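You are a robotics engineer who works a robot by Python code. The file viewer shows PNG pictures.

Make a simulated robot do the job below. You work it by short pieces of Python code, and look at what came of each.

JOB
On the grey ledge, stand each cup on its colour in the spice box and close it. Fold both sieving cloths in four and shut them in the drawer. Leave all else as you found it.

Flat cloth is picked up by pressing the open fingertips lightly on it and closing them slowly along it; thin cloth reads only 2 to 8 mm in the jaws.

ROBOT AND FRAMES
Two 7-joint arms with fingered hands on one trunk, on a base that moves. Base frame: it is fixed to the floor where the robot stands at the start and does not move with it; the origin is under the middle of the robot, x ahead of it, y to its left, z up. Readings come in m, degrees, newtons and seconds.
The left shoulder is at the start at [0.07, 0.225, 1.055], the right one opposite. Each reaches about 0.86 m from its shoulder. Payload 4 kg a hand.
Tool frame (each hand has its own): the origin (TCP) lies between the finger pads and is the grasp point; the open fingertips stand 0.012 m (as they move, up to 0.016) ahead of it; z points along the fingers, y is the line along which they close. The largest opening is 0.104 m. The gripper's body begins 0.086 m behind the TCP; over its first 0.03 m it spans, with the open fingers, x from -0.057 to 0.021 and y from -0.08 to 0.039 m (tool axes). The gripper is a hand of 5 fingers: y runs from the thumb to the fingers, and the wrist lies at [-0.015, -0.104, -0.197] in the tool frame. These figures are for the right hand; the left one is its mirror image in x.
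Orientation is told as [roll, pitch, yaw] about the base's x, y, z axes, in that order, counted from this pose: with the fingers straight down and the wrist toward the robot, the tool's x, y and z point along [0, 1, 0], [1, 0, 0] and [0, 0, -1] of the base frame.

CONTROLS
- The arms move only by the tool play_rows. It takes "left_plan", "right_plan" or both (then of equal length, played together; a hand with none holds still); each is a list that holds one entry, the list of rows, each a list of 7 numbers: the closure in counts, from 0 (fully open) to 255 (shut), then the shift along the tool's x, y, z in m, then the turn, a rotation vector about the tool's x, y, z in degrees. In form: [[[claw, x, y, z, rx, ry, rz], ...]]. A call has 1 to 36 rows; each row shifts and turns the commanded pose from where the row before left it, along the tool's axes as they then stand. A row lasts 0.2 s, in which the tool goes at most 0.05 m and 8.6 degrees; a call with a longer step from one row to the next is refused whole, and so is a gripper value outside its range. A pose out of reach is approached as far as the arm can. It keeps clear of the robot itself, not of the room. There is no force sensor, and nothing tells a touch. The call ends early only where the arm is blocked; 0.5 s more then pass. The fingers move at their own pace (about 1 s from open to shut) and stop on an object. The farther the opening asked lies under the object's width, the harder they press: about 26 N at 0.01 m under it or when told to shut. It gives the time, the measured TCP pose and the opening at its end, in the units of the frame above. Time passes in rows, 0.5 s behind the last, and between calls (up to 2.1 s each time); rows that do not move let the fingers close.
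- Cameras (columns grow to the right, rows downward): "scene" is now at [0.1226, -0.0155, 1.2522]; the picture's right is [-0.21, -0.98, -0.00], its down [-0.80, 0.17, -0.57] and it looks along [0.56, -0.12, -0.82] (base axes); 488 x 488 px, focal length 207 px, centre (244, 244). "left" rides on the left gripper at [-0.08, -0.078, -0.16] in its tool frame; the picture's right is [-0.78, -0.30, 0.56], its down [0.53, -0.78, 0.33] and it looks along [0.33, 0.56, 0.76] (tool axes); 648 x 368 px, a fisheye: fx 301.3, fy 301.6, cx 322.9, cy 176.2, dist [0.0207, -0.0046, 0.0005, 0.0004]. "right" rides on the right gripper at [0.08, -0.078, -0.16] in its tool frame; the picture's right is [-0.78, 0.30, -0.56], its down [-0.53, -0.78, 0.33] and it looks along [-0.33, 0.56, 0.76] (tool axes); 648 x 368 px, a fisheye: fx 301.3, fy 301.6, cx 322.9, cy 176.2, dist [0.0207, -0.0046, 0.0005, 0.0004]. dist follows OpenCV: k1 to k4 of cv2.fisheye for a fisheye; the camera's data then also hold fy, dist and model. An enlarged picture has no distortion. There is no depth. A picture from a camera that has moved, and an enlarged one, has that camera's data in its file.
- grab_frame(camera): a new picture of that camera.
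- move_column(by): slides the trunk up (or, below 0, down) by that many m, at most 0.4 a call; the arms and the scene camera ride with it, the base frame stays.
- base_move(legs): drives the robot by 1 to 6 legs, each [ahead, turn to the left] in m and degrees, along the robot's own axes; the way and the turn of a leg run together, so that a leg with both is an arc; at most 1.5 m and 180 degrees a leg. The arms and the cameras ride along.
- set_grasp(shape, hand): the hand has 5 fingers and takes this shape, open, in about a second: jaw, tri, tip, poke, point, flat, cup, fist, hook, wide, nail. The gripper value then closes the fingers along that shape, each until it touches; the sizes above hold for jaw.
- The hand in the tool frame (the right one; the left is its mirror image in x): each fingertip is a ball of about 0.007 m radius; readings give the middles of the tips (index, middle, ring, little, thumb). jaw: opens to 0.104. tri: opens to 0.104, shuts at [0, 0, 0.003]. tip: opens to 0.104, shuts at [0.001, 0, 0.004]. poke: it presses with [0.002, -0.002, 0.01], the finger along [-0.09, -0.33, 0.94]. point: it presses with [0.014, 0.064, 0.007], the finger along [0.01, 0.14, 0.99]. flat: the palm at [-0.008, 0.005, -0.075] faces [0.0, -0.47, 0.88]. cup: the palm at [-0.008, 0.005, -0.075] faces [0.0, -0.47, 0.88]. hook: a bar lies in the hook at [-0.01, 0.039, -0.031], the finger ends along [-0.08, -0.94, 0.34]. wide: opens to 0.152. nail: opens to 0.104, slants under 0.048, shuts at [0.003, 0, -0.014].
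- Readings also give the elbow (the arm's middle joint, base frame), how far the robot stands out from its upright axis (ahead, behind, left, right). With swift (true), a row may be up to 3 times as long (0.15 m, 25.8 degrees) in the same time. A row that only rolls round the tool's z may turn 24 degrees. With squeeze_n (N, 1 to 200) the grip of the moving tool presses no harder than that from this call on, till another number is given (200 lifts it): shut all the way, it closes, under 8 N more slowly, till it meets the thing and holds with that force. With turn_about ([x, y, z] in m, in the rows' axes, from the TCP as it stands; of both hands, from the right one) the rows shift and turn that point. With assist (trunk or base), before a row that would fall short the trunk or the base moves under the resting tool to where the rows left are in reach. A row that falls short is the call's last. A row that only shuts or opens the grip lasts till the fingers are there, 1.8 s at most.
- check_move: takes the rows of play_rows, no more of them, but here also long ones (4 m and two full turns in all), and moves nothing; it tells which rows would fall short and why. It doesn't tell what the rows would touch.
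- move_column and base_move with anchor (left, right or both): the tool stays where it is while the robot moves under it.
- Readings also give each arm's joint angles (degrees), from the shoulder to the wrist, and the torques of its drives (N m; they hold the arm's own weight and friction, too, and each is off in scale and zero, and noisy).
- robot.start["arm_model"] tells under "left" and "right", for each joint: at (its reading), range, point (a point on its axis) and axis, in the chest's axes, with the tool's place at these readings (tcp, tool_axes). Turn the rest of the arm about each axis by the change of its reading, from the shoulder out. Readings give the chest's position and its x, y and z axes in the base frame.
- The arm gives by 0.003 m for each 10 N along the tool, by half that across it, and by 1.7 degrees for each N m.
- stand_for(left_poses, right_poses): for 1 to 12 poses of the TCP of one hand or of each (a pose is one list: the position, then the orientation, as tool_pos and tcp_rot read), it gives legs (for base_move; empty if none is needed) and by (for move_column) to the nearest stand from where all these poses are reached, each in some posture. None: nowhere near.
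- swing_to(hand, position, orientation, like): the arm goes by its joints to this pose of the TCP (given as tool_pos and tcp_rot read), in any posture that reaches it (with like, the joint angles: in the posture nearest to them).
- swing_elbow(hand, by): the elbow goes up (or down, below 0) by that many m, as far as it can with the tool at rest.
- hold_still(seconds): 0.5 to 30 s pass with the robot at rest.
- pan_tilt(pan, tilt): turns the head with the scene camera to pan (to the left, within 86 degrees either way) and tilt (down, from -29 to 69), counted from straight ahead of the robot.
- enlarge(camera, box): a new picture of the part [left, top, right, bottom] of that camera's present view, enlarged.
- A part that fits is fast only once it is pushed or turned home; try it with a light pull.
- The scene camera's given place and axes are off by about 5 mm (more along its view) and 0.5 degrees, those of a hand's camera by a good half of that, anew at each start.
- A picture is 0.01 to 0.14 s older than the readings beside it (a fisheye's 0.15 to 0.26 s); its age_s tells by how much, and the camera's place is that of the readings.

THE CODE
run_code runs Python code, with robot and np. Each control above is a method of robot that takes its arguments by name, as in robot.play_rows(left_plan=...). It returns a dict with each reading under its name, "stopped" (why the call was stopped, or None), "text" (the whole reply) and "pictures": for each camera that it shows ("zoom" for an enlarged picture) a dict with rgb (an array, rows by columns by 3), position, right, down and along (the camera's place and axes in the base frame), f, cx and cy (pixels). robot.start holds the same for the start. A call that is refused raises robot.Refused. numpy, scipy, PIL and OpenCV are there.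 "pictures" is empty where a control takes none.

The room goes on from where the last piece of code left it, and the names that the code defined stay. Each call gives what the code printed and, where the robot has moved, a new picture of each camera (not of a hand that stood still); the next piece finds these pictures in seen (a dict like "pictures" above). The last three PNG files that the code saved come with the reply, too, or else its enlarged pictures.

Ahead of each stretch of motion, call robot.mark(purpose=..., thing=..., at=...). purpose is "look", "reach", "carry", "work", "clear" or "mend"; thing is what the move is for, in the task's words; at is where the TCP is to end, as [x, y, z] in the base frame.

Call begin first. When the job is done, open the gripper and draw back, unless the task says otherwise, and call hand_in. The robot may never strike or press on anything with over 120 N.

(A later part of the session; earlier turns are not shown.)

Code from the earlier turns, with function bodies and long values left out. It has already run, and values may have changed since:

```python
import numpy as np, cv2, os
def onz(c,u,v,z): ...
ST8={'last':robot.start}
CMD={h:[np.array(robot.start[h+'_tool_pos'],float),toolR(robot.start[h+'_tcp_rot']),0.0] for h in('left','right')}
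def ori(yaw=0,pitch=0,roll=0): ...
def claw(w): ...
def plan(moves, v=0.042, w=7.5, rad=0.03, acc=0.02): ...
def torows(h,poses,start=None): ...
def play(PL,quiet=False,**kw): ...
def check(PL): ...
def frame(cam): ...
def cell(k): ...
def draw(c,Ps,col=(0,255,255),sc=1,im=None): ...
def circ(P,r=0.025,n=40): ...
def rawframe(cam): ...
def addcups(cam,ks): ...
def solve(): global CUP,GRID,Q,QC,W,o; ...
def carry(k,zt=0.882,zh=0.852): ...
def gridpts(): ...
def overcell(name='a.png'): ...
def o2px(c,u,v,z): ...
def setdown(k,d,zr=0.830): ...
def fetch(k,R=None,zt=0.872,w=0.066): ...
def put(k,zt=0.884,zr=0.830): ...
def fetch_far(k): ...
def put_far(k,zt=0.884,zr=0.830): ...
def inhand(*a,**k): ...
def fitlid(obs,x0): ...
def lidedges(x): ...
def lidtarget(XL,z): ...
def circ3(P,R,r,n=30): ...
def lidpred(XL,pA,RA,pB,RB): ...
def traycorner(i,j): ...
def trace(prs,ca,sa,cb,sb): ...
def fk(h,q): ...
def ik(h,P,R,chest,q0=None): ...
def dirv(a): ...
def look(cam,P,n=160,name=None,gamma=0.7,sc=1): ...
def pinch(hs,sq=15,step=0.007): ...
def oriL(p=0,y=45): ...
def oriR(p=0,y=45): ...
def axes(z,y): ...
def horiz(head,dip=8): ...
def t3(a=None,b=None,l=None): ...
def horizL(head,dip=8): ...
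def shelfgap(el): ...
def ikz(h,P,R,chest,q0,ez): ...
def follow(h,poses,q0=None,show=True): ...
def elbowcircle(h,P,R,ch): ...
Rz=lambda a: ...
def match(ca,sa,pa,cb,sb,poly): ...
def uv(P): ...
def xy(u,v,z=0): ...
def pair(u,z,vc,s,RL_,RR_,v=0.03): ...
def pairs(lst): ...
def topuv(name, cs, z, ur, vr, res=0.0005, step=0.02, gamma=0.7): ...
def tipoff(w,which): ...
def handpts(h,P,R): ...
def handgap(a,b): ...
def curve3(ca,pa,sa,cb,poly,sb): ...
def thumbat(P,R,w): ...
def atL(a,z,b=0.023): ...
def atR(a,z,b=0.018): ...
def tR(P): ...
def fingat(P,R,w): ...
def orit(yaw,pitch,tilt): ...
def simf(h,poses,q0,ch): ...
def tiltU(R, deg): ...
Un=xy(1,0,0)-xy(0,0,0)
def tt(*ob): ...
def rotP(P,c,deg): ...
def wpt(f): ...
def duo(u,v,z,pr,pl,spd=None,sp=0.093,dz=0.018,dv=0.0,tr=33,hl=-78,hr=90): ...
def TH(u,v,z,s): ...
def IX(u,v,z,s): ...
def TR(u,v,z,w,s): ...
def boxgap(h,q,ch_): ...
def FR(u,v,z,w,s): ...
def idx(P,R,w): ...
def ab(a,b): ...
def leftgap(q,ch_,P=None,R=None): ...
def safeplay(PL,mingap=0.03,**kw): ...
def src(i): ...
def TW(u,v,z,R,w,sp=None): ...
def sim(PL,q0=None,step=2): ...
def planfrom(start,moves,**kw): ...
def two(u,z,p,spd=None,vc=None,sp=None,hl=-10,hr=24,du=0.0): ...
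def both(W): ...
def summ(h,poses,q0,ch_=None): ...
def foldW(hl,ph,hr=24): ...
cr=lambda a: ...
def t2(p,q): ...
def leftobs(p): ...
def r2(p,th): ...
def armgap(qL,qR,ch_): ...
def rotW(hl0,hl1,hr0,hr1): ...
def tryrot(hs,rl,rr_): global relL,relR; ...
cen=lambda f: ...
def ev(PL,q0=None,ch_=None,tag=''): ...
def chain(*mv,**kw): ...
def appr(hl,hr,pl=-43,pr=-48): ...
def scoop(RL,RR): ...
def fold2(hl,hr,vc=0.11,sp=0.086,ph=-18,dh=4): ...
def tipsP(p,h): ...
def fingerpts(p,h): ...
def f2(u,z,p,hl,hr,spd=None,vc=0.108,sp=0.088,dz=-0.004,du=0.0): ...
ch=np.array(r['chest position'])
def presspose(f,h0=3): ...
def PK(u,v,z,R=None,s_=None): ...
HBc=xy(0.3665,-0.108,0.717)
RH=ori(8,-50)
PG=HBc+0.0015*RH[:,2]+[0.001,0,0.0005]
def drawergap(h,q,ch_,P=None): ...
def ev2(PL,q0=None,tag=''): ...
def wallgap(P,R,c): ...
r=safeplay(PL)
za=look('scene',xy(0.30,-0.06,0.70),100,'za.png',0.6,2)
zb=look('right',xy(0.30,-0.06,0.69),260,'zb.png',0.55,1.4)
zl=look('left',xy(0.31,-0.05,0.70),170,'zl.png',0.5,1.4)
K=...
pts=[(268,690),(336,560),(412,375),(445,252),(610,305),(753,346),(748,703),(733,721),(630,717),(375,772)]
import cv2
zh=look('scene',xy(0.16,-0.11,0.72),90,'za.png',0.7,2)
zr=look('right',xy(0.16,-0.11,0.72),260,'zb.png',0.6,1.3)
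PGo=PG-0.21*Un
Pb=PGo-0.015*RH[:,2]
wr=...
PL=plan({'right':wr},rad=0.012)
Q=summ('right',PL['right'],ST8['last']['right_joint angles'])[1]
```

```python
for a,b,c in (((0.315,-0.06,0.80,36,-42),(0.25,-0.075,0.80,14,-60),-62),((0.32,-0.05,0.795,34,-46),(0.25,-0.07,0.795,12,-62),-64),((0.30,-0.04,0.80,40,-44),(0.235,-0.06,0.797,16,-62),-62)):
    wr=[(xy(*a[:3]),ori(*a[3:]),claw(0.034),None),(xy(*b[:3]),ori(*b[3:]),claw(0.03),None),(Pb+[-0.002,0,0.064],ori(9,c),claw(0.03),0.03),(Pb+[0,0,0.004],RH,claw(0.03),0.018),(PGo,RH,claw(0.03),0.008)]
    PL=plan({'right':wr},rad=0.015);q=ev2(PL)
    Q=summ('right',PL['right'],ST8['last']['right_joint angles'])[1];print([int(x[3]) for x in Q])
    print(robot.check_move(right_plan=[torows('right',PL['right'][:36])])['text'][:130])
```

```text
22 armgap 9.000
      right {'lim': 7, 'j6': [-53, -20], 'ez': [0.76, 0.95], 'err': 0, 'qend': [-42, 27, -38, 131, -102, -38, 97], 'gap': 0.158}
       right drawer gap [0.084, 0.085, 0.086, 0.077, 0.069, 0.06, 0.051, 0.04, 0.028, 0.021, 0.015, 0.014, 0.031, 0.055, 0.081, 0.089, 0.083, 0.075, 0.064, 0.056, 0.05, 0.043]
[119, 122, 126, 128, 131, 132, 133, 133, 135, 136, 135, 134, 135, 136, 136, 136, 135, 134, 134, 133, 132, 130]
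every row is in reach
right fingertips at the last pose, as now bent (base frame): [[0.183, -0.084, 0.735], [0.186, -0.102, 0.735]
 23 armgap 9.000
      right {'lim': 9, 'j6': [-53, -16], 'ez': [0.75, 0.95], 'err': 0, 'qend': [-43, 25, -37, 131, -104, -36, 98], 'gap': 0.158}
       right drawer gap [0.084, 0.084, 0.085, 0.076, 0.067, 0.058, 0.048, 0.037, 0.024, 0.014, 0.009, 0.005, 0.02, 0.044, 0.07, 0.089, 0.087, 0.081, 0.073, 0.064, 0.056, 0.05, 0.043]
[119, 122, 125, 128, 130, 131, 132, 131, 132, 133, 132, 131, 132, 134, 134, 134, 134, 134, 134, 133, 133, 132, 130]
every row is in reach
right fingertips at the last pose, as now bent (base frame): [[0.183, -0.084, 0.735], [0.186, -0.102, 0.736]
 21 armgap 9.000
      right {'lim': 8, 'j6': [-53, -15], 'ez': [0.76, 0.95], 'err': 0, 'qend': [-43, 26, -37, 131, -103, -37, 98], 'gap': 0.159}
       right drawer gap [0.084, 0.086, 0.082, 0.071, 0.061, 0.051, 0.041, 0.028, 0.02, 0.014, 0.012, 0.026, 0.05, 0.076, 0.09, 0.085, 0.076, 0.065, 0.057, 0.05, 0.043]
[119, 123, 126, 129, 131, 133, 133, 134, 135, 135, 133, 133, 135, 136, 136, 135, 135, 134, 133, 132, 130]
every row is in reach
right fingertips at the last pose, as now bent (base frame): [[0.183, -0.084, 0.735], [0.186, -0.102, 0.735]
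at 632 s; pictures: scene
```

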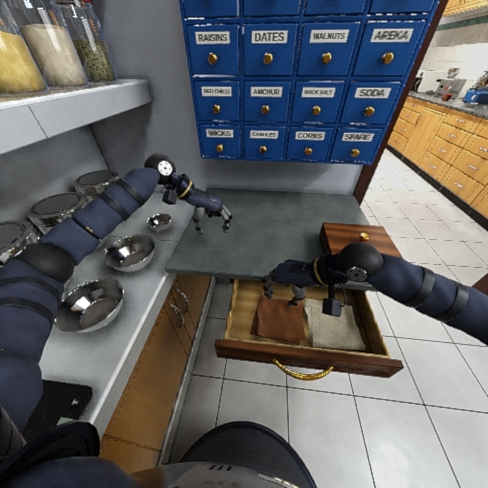

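```python
wr=[(xy(0.315,-0.058,0.806),ori(36,-43),claw(0.034),None),(xy(0.25,-0.072,0.807),ori(14,-61),claw(0.03),None),(Pb+[0.002,0,0.076],ori(9,-63),claw(0.03),0.03),(Pb+[0,0,0.004],RH,claw(0.03),0.018),(PGo,RH,claw(0.03),0.008)]
PL=plan({'right':wr},rad=0.015);q=ev2(PL)
def tipgap(P,R,c):
    w=0.104*(1-c/255);g=9
    for p,r_ in (((0,-0.007-w/2,0.003),0.008),((0,-0.021-w/2,-0.02),0.012),((0,0.007+w/2,0.004),0.008),((-0.009,0.007+w/2,0.004),0.008)):
        X=P+R@np.array(p);u_=uv(X)[0];g=min(g,np.hypot(max(0.187-u_,0,u_-0.216),max(X[2]-0.758,0))-r_)
    return round(float(g),3)
print([tipgap(*x) for x in PL['right']])
t_=robot.check_move(right_plan=[torows('right',PL['right'][:36])])['text'];print(t_[:60]);assert t_.startswith('every') and min(tipgap(*x) for x in PL['right'])>0.009
robot.mark(purpose='reach',thing='drawer',at=list(map(float,PGo)))
r=safeplay(PL)
print(r['right_joint angles'],r['right_elbow'])
zh=look('scene',xy(0.17,-0.11,0.72),80,'za.png',0.7,2)
zr=look('right',PGo,220,'zb.png',0.6,1.3)
```

```text
22 armgap 9.000
      right {'lim': 6, 'j6': [-53, -18], 'ez': [0.76, 0.95], 'err': 0, 'qend': [-42, 27, -38, 131, -103, -38, 97], 'gap': 0.159}
       right drawer gap [0.084, 0.086, 0.087, 0.079, 0.071, 0.063, 0.054, 0.044, 0.033, 0.026, 0.02, 0.02, 0.036, 0.06, 0.085, 0.092, 0.084, 0.076, 0.065, 0.057, 0.05, 0.043]
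[0.083, 0.081, 0.077, 0.072, 0.068, 0.065, 0.061, 0.056, 0.041, 0.028, 0.018, 0.015, 0.014, 0.018, 0.034, 0.039, 0.032, 0.019, 0.014, 0.012, 0.007, 0.003]
every row is in reach
right fingertips at the last pose, as 
Traceback (most recent call last):
  File "code329", line 9, in <module>
    t_=robot.check_move(right_plan=[torows('right',PL['right'][:36])])['text'];print(t_[:60]);assert t_.startswith('every') and min(tipgap(*x) for x in PL['right'])>0.009
                                                                                                     ^^^^^^^^^^^^^^^^^^^^^^^^^^^^^^^^^^^^^^^^^^^^^^^^^^^^^^^^^^^^^^^^^^^^^
AssertionError
at 632 s; pictures: scene
```

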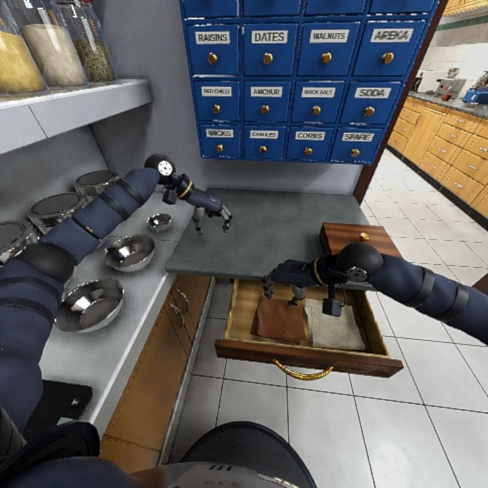

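```python
wr[-1]=(PGo,RH,claw(0.026),0.008)
PL=plan({'right':wr},rad=0.015)
robot.mark(purpose='reach',thing='drawer',at=list(map(float,PGo)))
r=safeplay(PL)
print(r['right_joint angles'],r['right_elbow'])
zh=look('scene',xy(0.17,-0.11,0.72),80,'za.png',0.7,2)
zr=look('right',PGo,220,'zb.png',0.6,1.3)
```

```text
right arm gap to box/ledge 0.159
  right pos [ 0.1654 -0.0964  0.7166] rot [-0.3, -50.0, 8.3] err mm [-0.6 -0.   0.1] w 0.0271 t 636.6
[-42.5, 26.6, -37.9, 131.2, -102.9, -37.7, 97.1] [-0.26, -0.362, 0.82]
at 637 s; pictures: scene, right, za.png, zb.png
```

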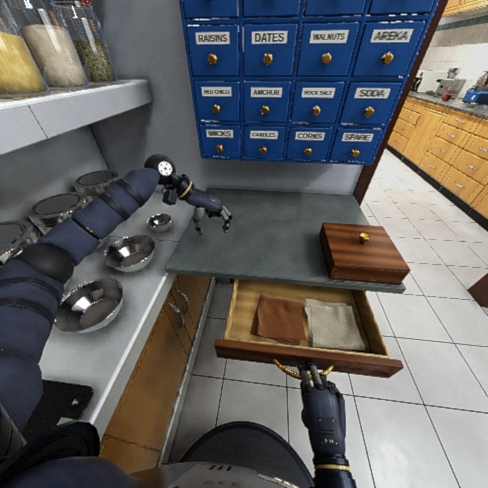

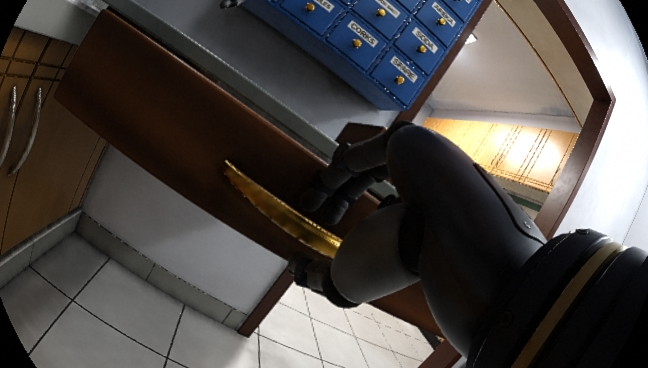

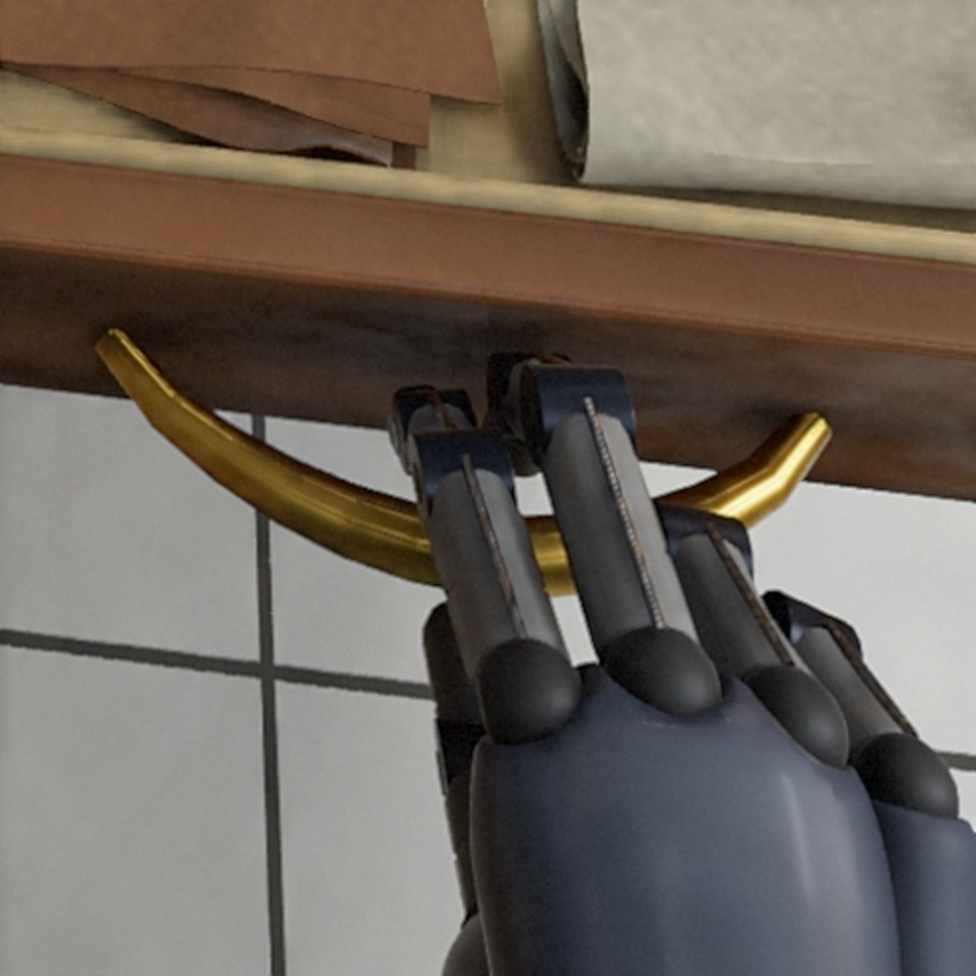

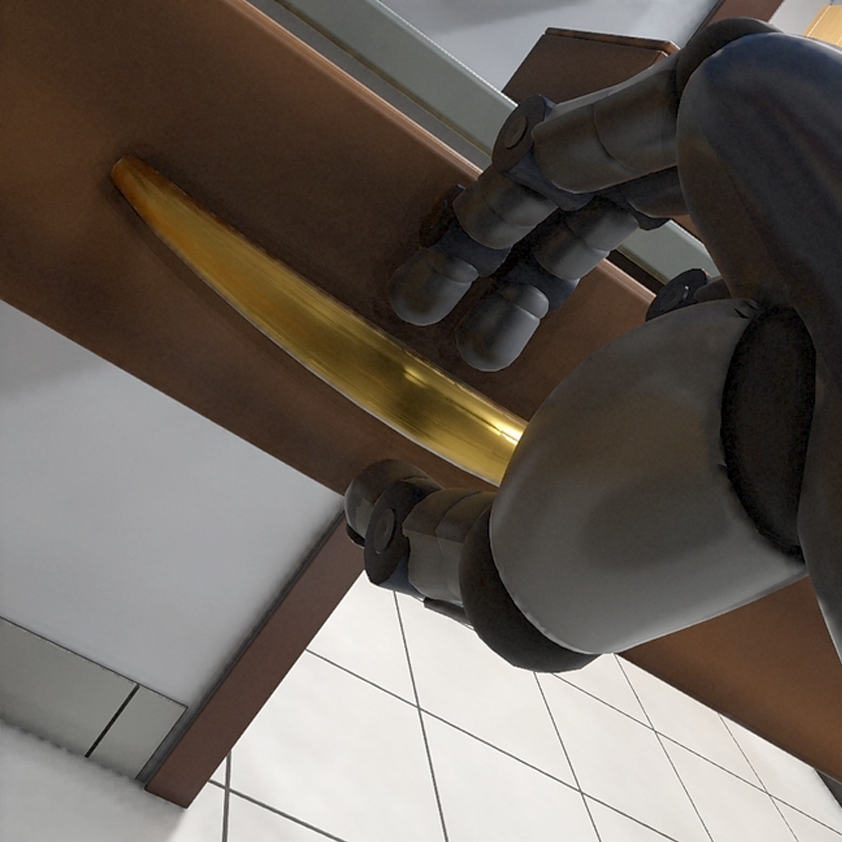

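```python
za=look('scene',xy(0.31,-0.12,0.69),150,'za.png',0.65,2)
zl=look('left',xy(0.31,-0.12,0.69),190,'zl.png',0.55,1.5)
topuv('top.png',[za],0.692,(0.2,0.42),(-0.32,0.06),res=0.0004)
PLp=planfrom({'right':(PGo,RH,255)},{'right':[(PG-0.025*Un,RH,255,0.016),(PG+0.0015*Un,RH,255,0.006)]},acc=0.004)
ev(PLp);print(robot.check_move(right_plan=[torows('right',PLp['right'][:36])])['text'][:60])
print(np.round([ (p-PG)@Un for p,R,c in PLp['right']],3))
```

```text
18 armgap 9.000
      right {'lim': 13, 'j6': [-36, -30], 'ez': [0.73, 0.81], 'err': 0, 'qend': [-6, 17, -33, 114, -58, -31, 67], 'gap': 0.197}
every row is in reach
right fingertips at the last pose, as 
[-0.2   -0.187 -0.172 -0.156 -0.141 -0.126 -0.11  -0.095 -0.079 -0.064 -0.049 -0.036 -0.027 -0.021 -0.015 -0.01  -0.004  0.002]
at 637 s; pictures: scene, za.png, zl.png, top.png
```

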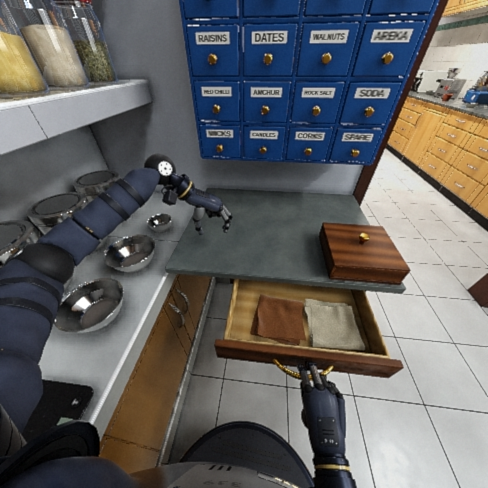

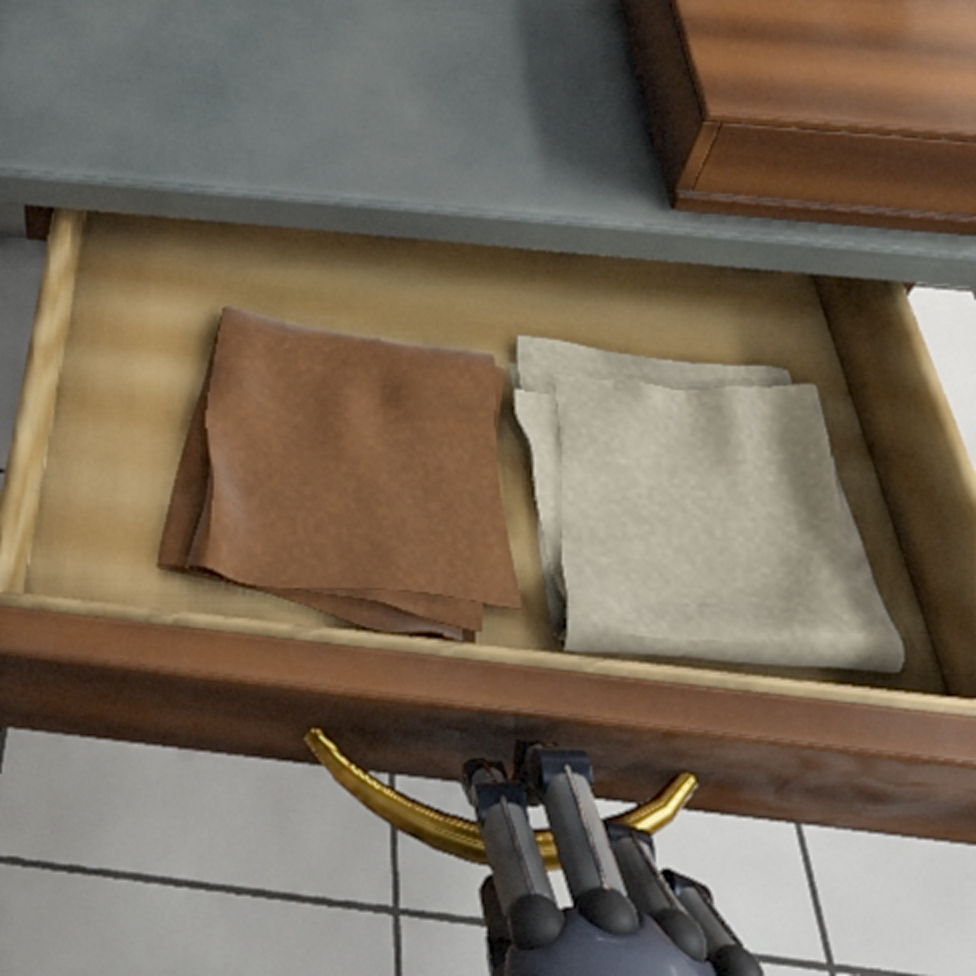

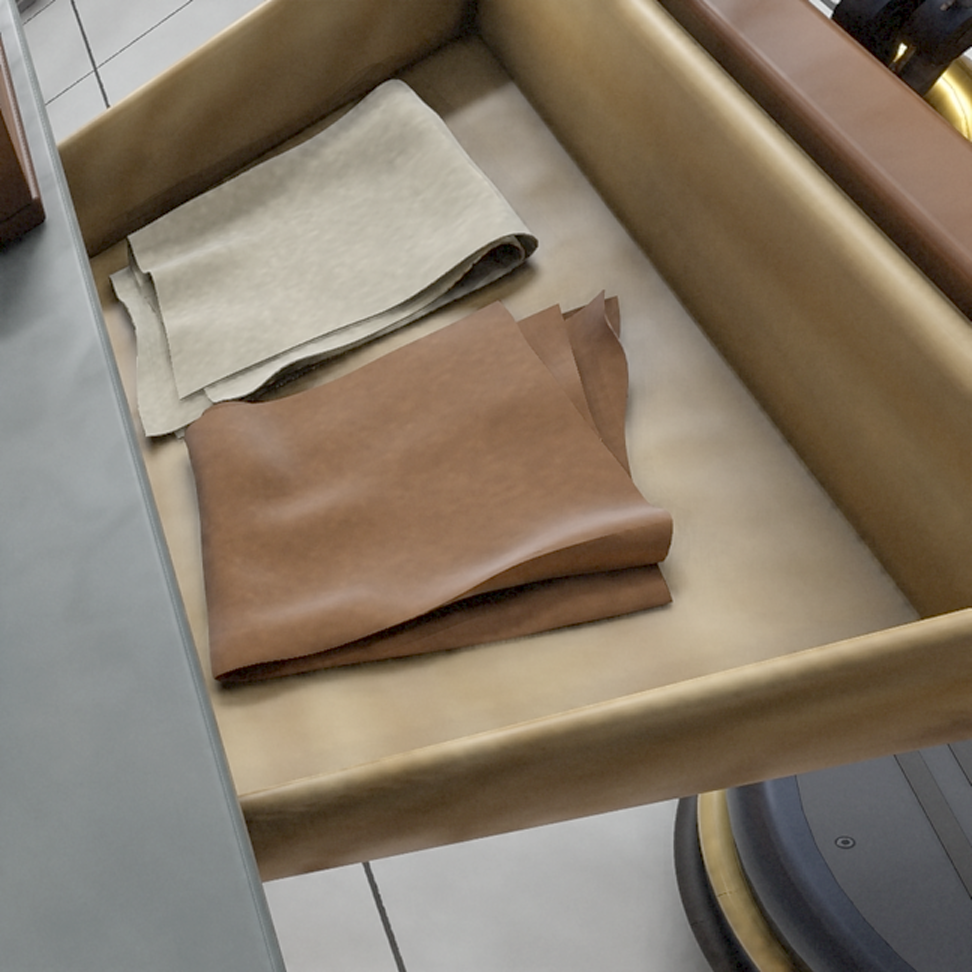

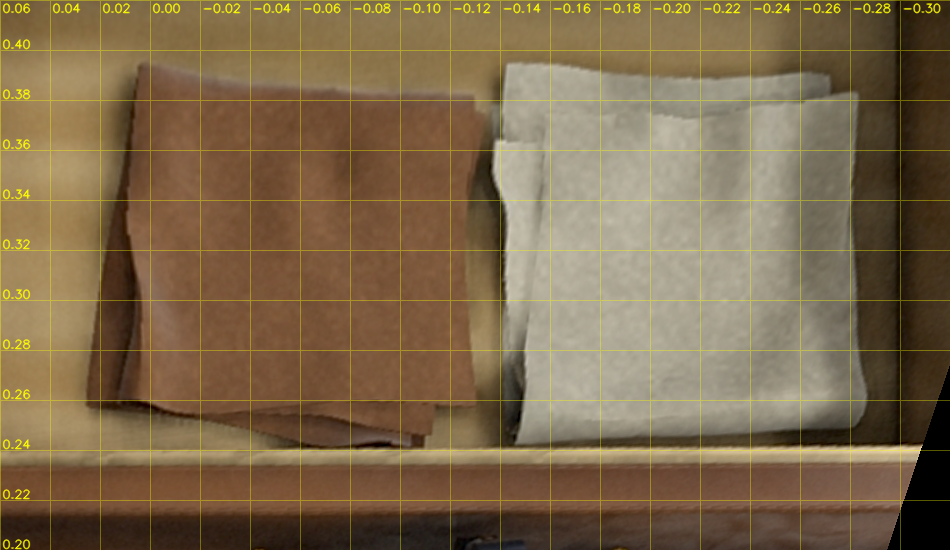

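```python
r=pinch(['right'],sq=18,step=0.009)
print(r['right_grip_width']);r0=r
assert r['right_grip_width']>0.005
robot.mark(purpose='work',thing='drawer',at=list(map(float,PG+0.002*Un)))
r=play(plan({'right':[(PG-0.025*Un,RH,255,0.016),(PG+0.002*Un,RH,255,0.006)]},acc=0.004))
print('short by',(np.array(r['right_tool_pos'])-CMD['right'][0])@Un, r['right_fingertips'],r['right_joint torques'])
za=look('scene',xy(0.39,-0.11,0.73),190,'za.png',0.65,2)
zb=look('right',xy(0.39,-0.02,0.73),300,'zb.png',0.5,1.4)
zl=look('left',xy(0.39,-0.0,0.75),200,'zl.png',0.55,1.3)
```

```text
right pos [ 0.1659 -0.0966  0.7167] rot [-0.3, -50.0, 8.2] err mm [-0.1 -0.2  0.2] w 0.0125 t 638.3
right [[0.0085, 0.0119, 0.0035], [-0.0081, 0.0116, 0.0032], [-0.0252, -0.007, -0.0615], [-0.0361, -0.0075, -0.0668], [0.0, -0.0105, 0.0021]]
0.0125
  right pos [ 0.374  -0.0811  0.7173] rot [-0.3, -50.0, 8.2] err mm [-3.4  0.1  0.8] w 0.0116 t 642.3
short by -0.0033994364488225013 [[0.0072, 0.0106, 0.004], [-0.0084, 0.0094, 0.0032], [-0.0252, -0.0044, -0.0659], [-0.0374, -0.0055, -0.0713], [0.0003, -0.0123, 0.0026]] [6.43, -0.7, 2.57, 6.05, -0.41, 0.33, -0.03]
at 642 s; pictures: scene, right, za.png, zb.png, zl.png
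```

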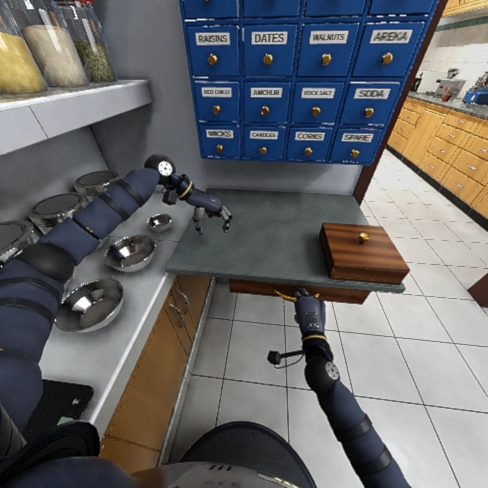

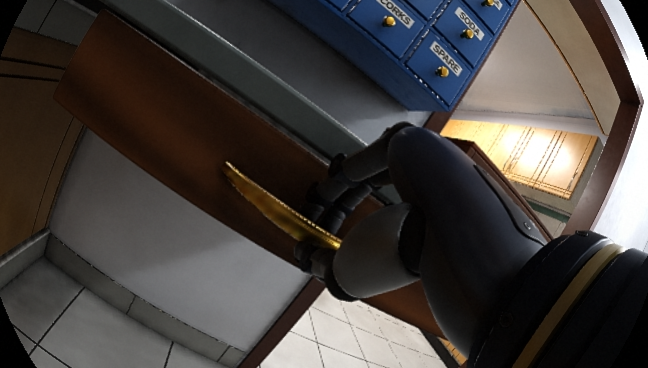

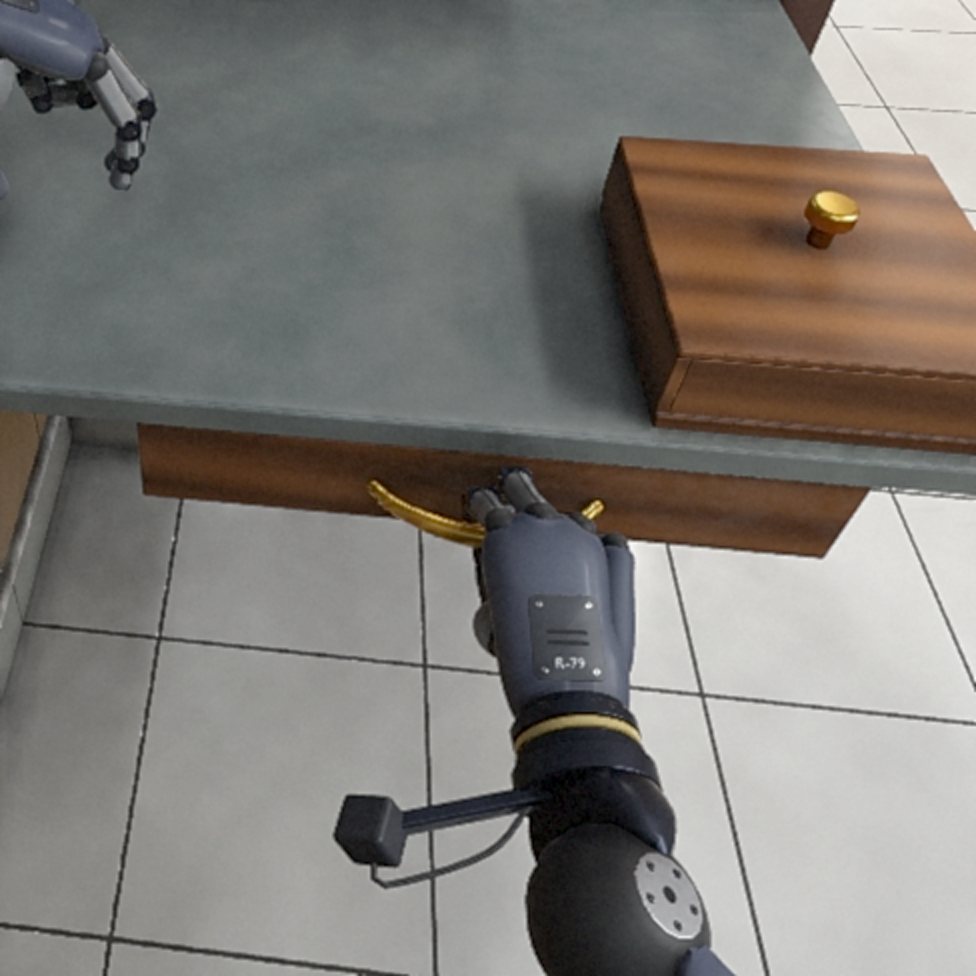

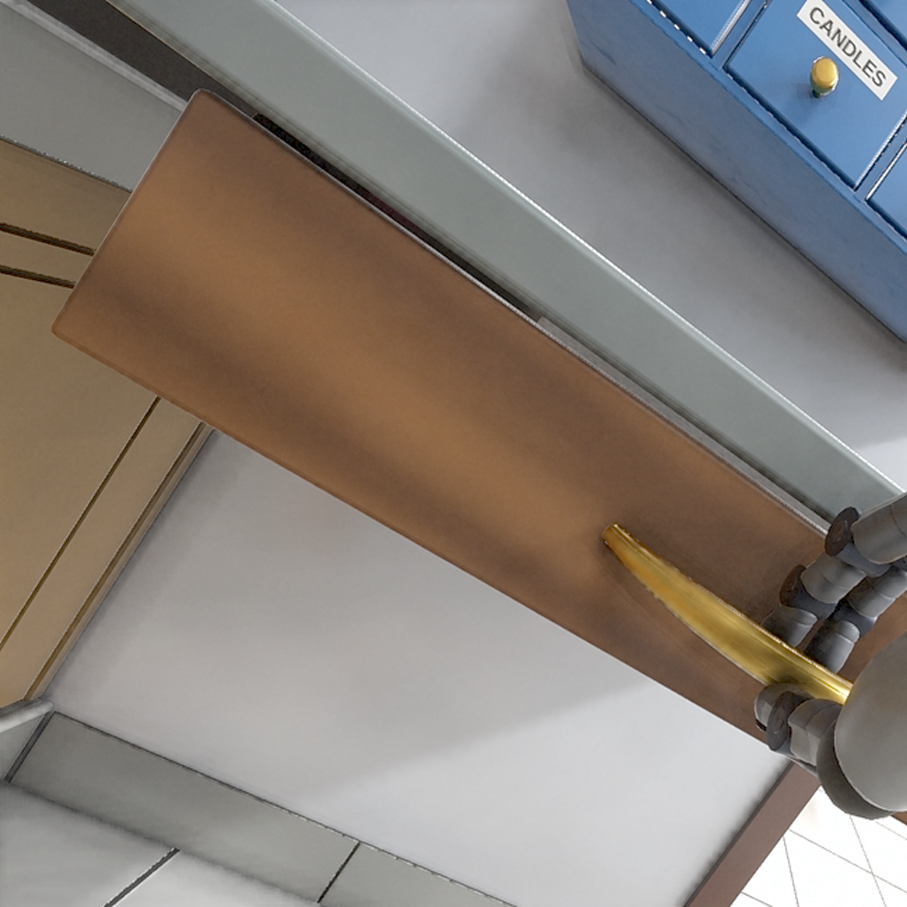

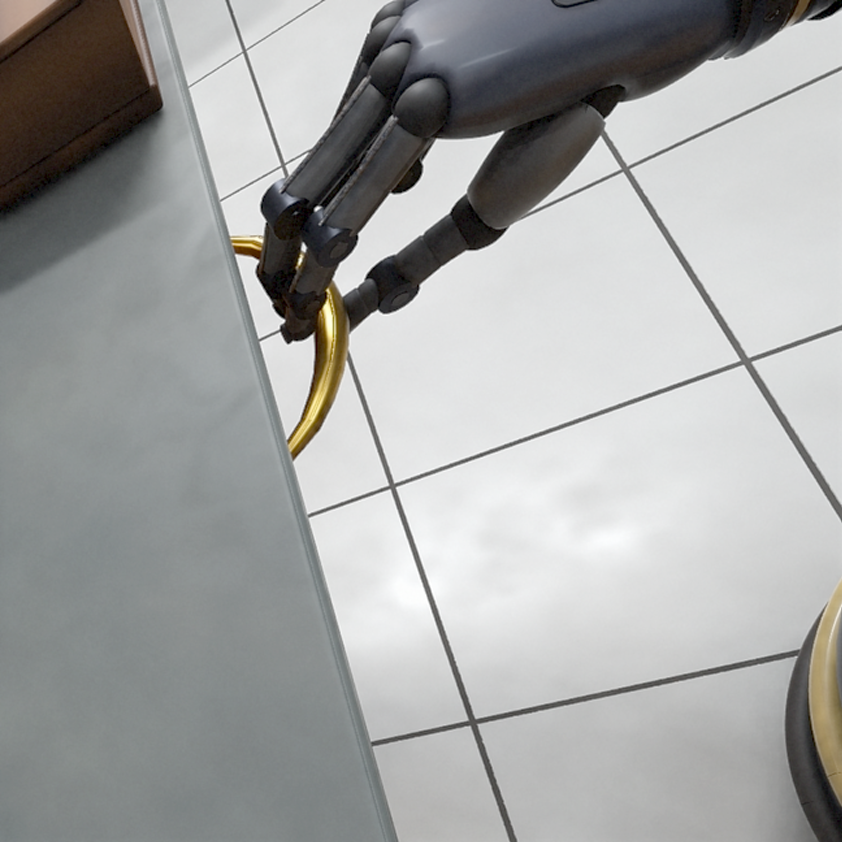

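```python
P0=[(PG+0.0005*Un,RH,claw(0.019)),(PG-0.001*RH[:,2],RH,claw(0.027)),(PG-0.004*RH[:,2],RH,claw(0.030))]
wr=[(PG-0.028*RH[:,2],RH,claw(0.034),0.012),(xy(0.285,-0.17,0.775),ori(8,-50),0,0.03)]
Pr=P0+planfrom({'right':P0[-1]},{'right':wr},rad=0.01)['right']
wl=[(xy(0.39,0.16,0.885),ori(-52,-8),0,0.016)]
Pl=plan({'left':wl})['left']
N=max(len(Pl),len(Pr));PL={'left':Pl+[Pl[-1]]*(N-len(Pl)),'right':Pr+[Pr[-1]]*(N-len(Pr))}
ev(PL);o=follow('left',PL['left'],show=False);print('   leftgap',round(min(leftgap(q_,ch) for q_,e in o),3))
t_=robot.check_move(left_plan=[torows('left',PL['left'])],right_plan=[torows('right',PL['right'])])['text'];print(t_[:40])
print([round(0.104*(1-c/255),3) for P,R,c in PL['right']])
```

```text
10 armgap 0.242
      left {'lim': 31, 'j6': [-75, -62], 'ez': [0.97, 0.98], 'err': 0, 'qend': [61, 60, -52, 113, 86, -62, -5], 'shelf': 0.102, 'gap': 0.073}
      right {'lim': 8, 'j6': [-35, -30], 'ez': [0.73, 0.78], 'err': 0, 'qend': [-22, 31, -25, 136, -51, -34, 65], 'gap': 0.198}
   leftgap 0.073
every row is in reach
left fingertips at
[0.019, 0.027, 0.03, np.float64(0.032), np.float64(0.033), np.float64(0.042), np.float64(0.06), np.float64(0.079), np.float64(0.096), np.float64(0.104)]
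at 642 s; pictures: scene
```

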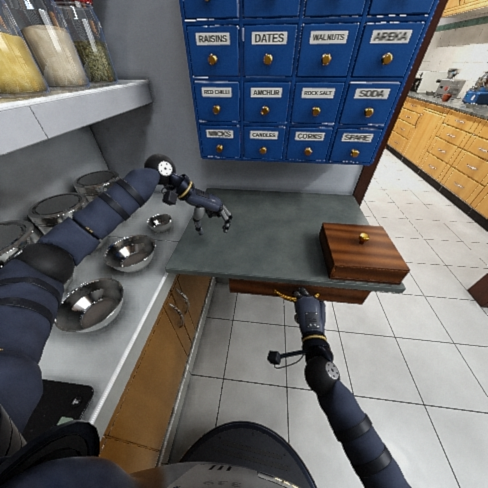

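```python
Pl=plan({'left':[(xy(0.415,0.14,0.885),ori(-52,-10),0,0.012)]})['left']
N=max(len(Pl),len(Pr));PL={'left':Pl+[Pl[-1]]*(N-len(Pl)),'right':Pr+[Pr[-1]]*(N-len(Pr))}
robot.mark(purpose='clear',thing='drawer',at=list(map(float,xy(0.285,-0.17,0.775))))
r=safeplay(PL)
za=look('scene',xy(0.42,-0.14,0.76),200,'za.png',0.65,2)
zb=look('right',xy(0.42,-0.2,0.77),330,'zb.png',0.55,1.4)
zl=look('left',xy(0.48,-0.25,0.82),200,'zl.png',0.55,1.3)
```

```text
left arm gap to counter things 0.090
right arm gap to box/ledge 0.198
elbow gap predicted 0.114, worst posture 0.024, end elbow [0.11 0.49 0.97] [ 62.  55. -52. 109.  84. -61.  -6.]
  left pos [0.4038 0.1714 0.8848] rot [-0.1, -9.9, -52.2] err mm [-0.1  2.1 -0.2] w 0.0977 t 644.7
  right pos [ 0.2946 -0.1492  0.7759] rot [-0.3, -49.9, 8.3] err mm [-1.8 -0.   0.9] w 0.098 t 644.7
  left elbow [0.112, 0.488, 0.967] gap 0.115
at 647 s; pictures: scene, right, left, za.png, zb.png, zl.png
```

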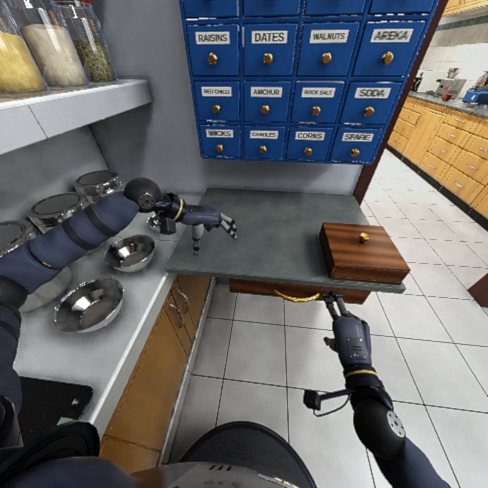

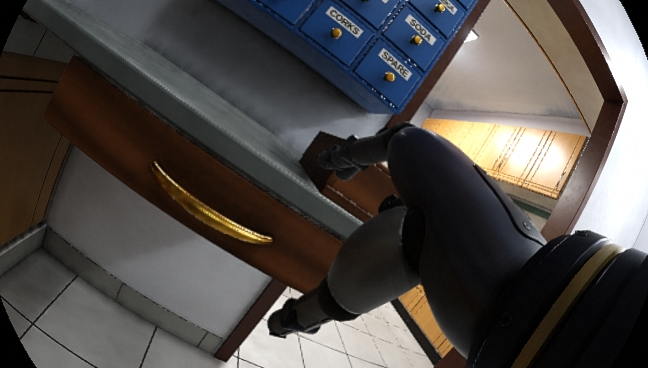

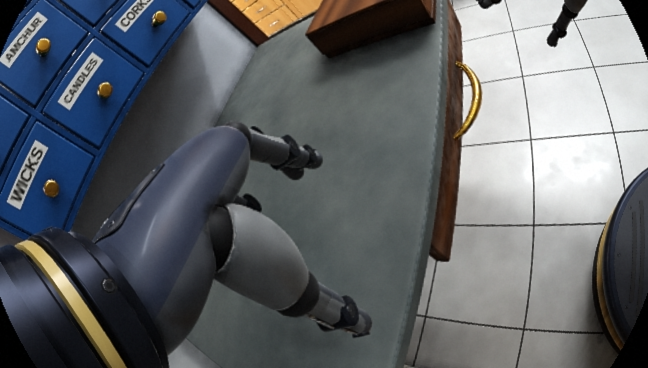

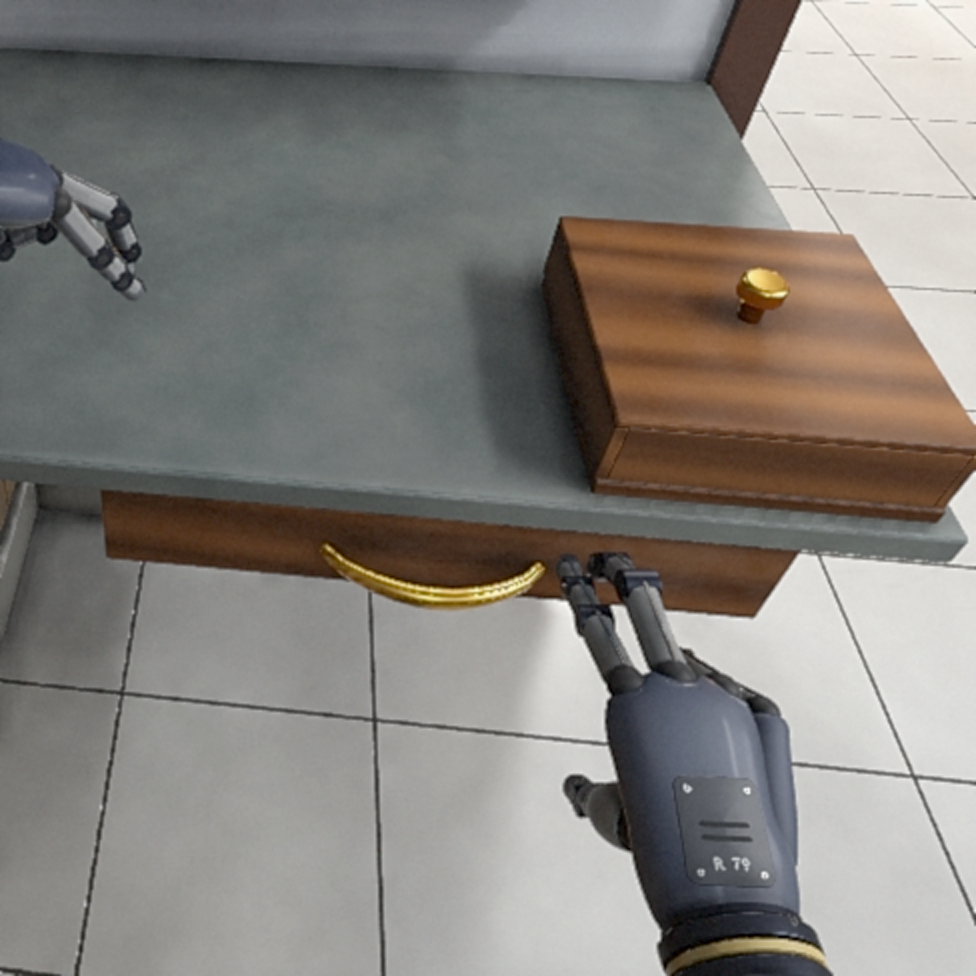

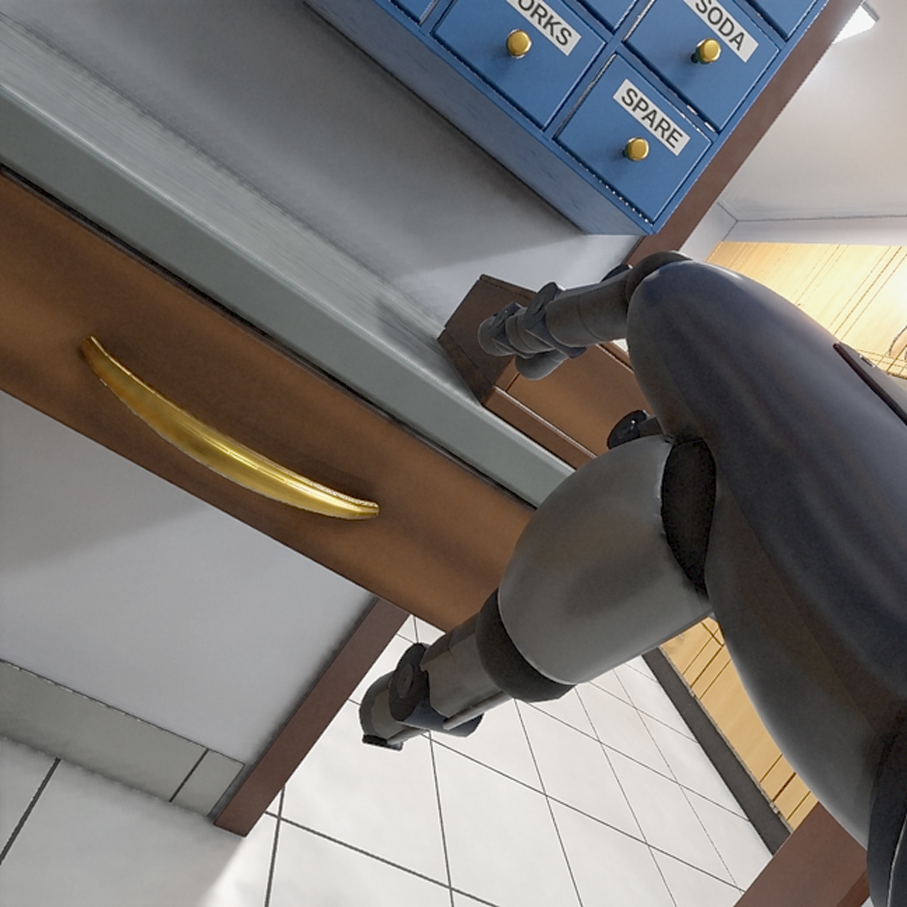

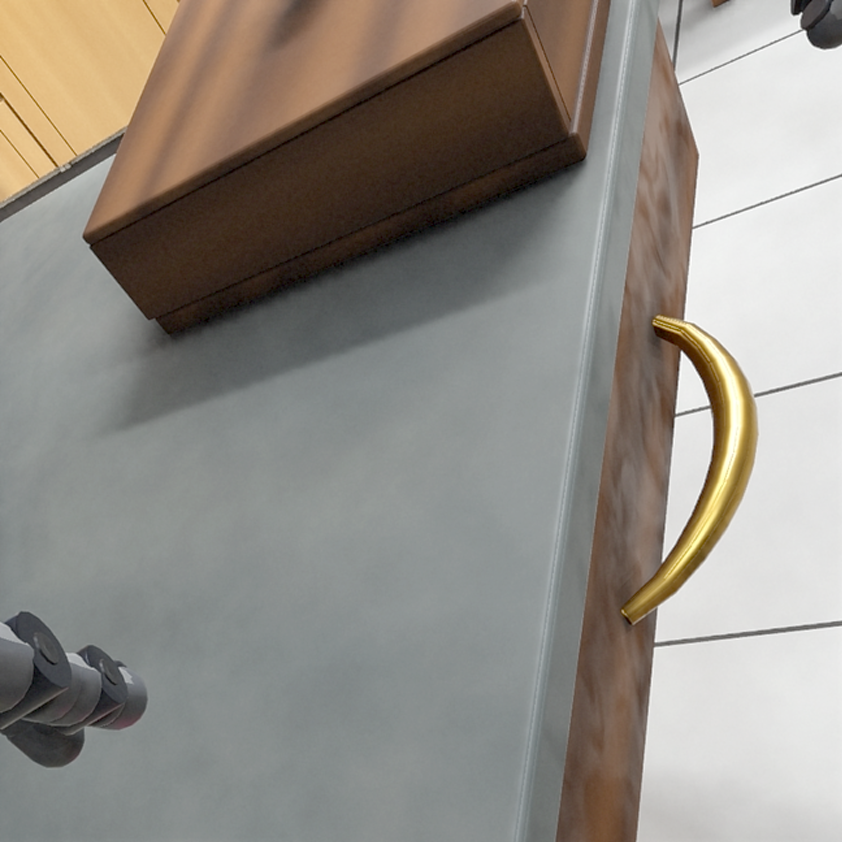

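```python
print('handle root (shut = 0.398)');tt((za,(327,549),2),(zb,(88,343),1.4),(zl,(627,616),1.3))
from PIL import Image
a=np.array(robot.start['pictures']['scene']['rgb']);b=np.array(frame('scene')['rgb'])
im=np.hstack([cv2.resize(a,(780,780),interpolation=cv2.INTER_CUBIC),cv2.resize(b,(780,780),interpolation=cv2.INTER_CUBIC)]);Image.fromarray(im.astype(np.uint8)).save('cmp.png')
z1=look('scene',np.array([0.25,0.5,0.8]),260,'za.png',0.7,2)
z2=look('scene',np.array([0.45,0.55,1.2]),150,'zb.png',0.7,1.5)
```

```text
handle root (shut = 0.398)
[ 0.3939 -0.0392] 0.7171 [0.0029, 0.0014, 0.0016]
at 651 s; pictures: cmp.png, za.png, zb.png
```

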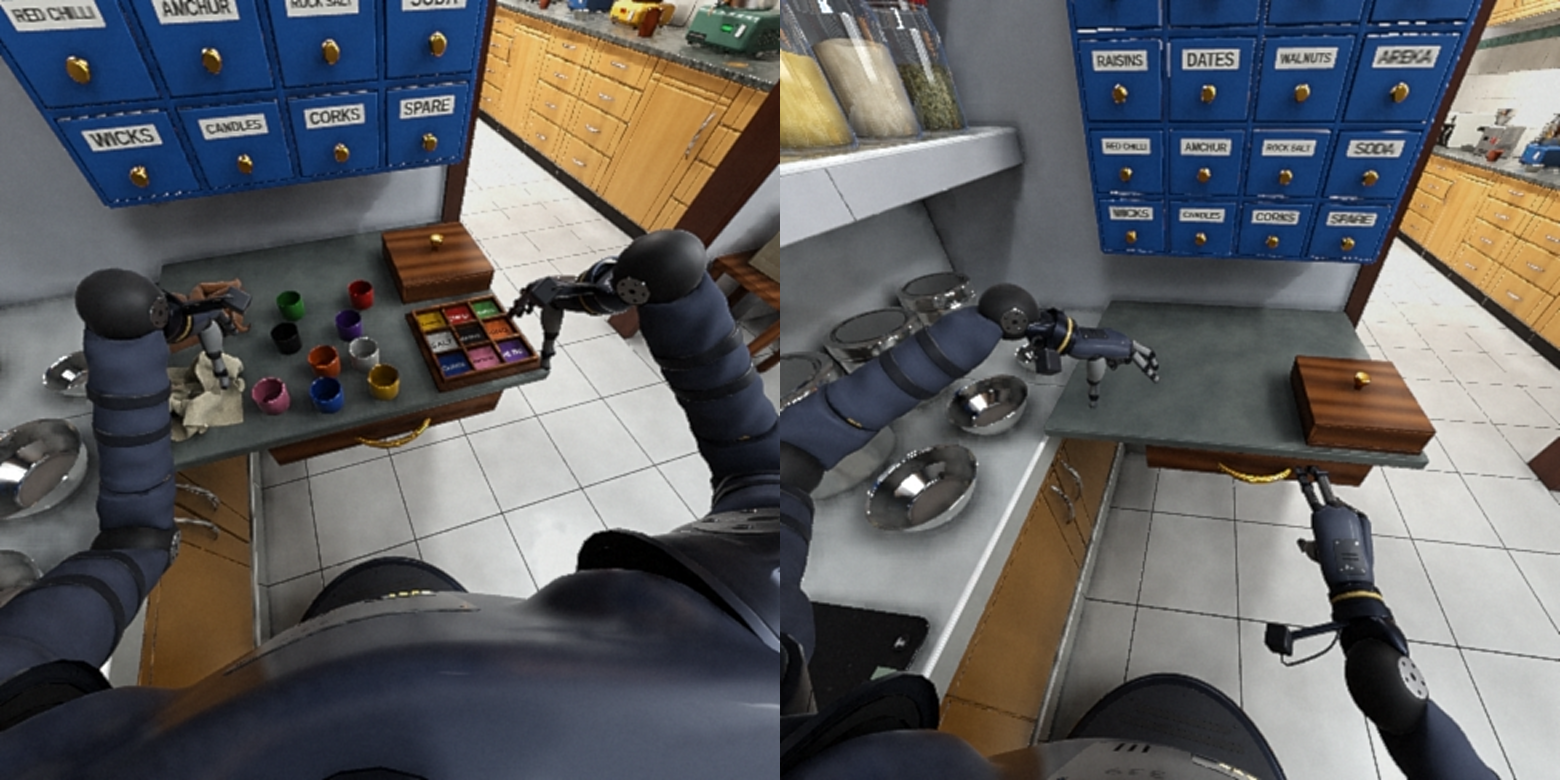

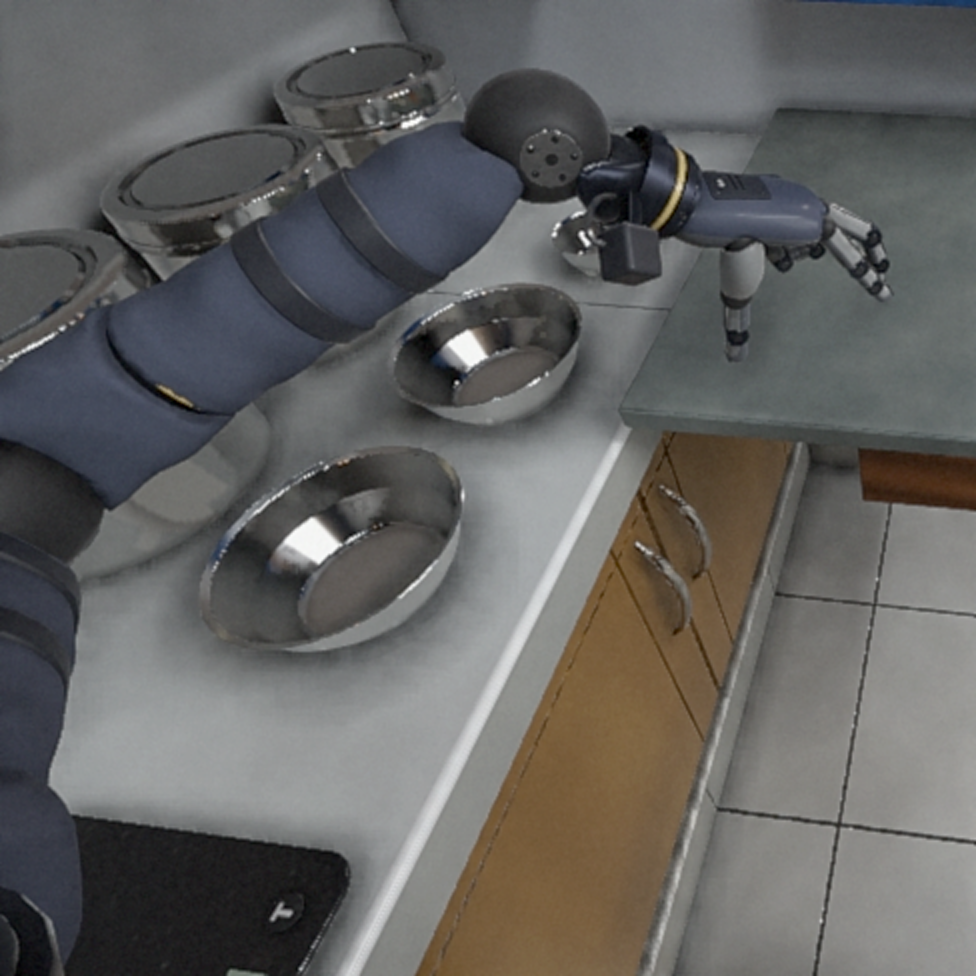

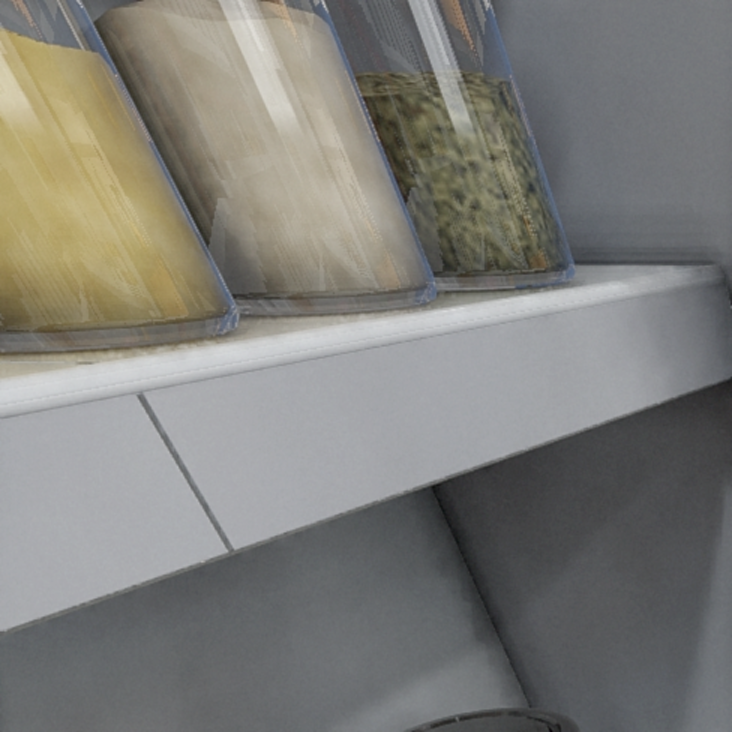

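```python
za=look('scene',xy(0.39,-0.11,0.73),190,'za.png',0.65,2)
g=za['rgb'].astype(float);red=g[...,0]-g[...,2]
for col in (80,150,350,400):
    c=red[:,col];ys=[y for y in range(225,300) if c[y]>12 and c[y+1]<=12];print(col*2,[2*y+1 for y in ys])
print('1 mm of drawer travel in px:',np.round(np.linalg.norm(onz(za,150,255,0.675)-onz(za,150,256,0.675))*1000/2,2),'mm per shown px')
```

```text
160 [495]
300 [509]
700 [505]
800 [555]
1 mm of drawer travel in px: 0.77 mm per shown px
at 653 s; pictures: za.png
```

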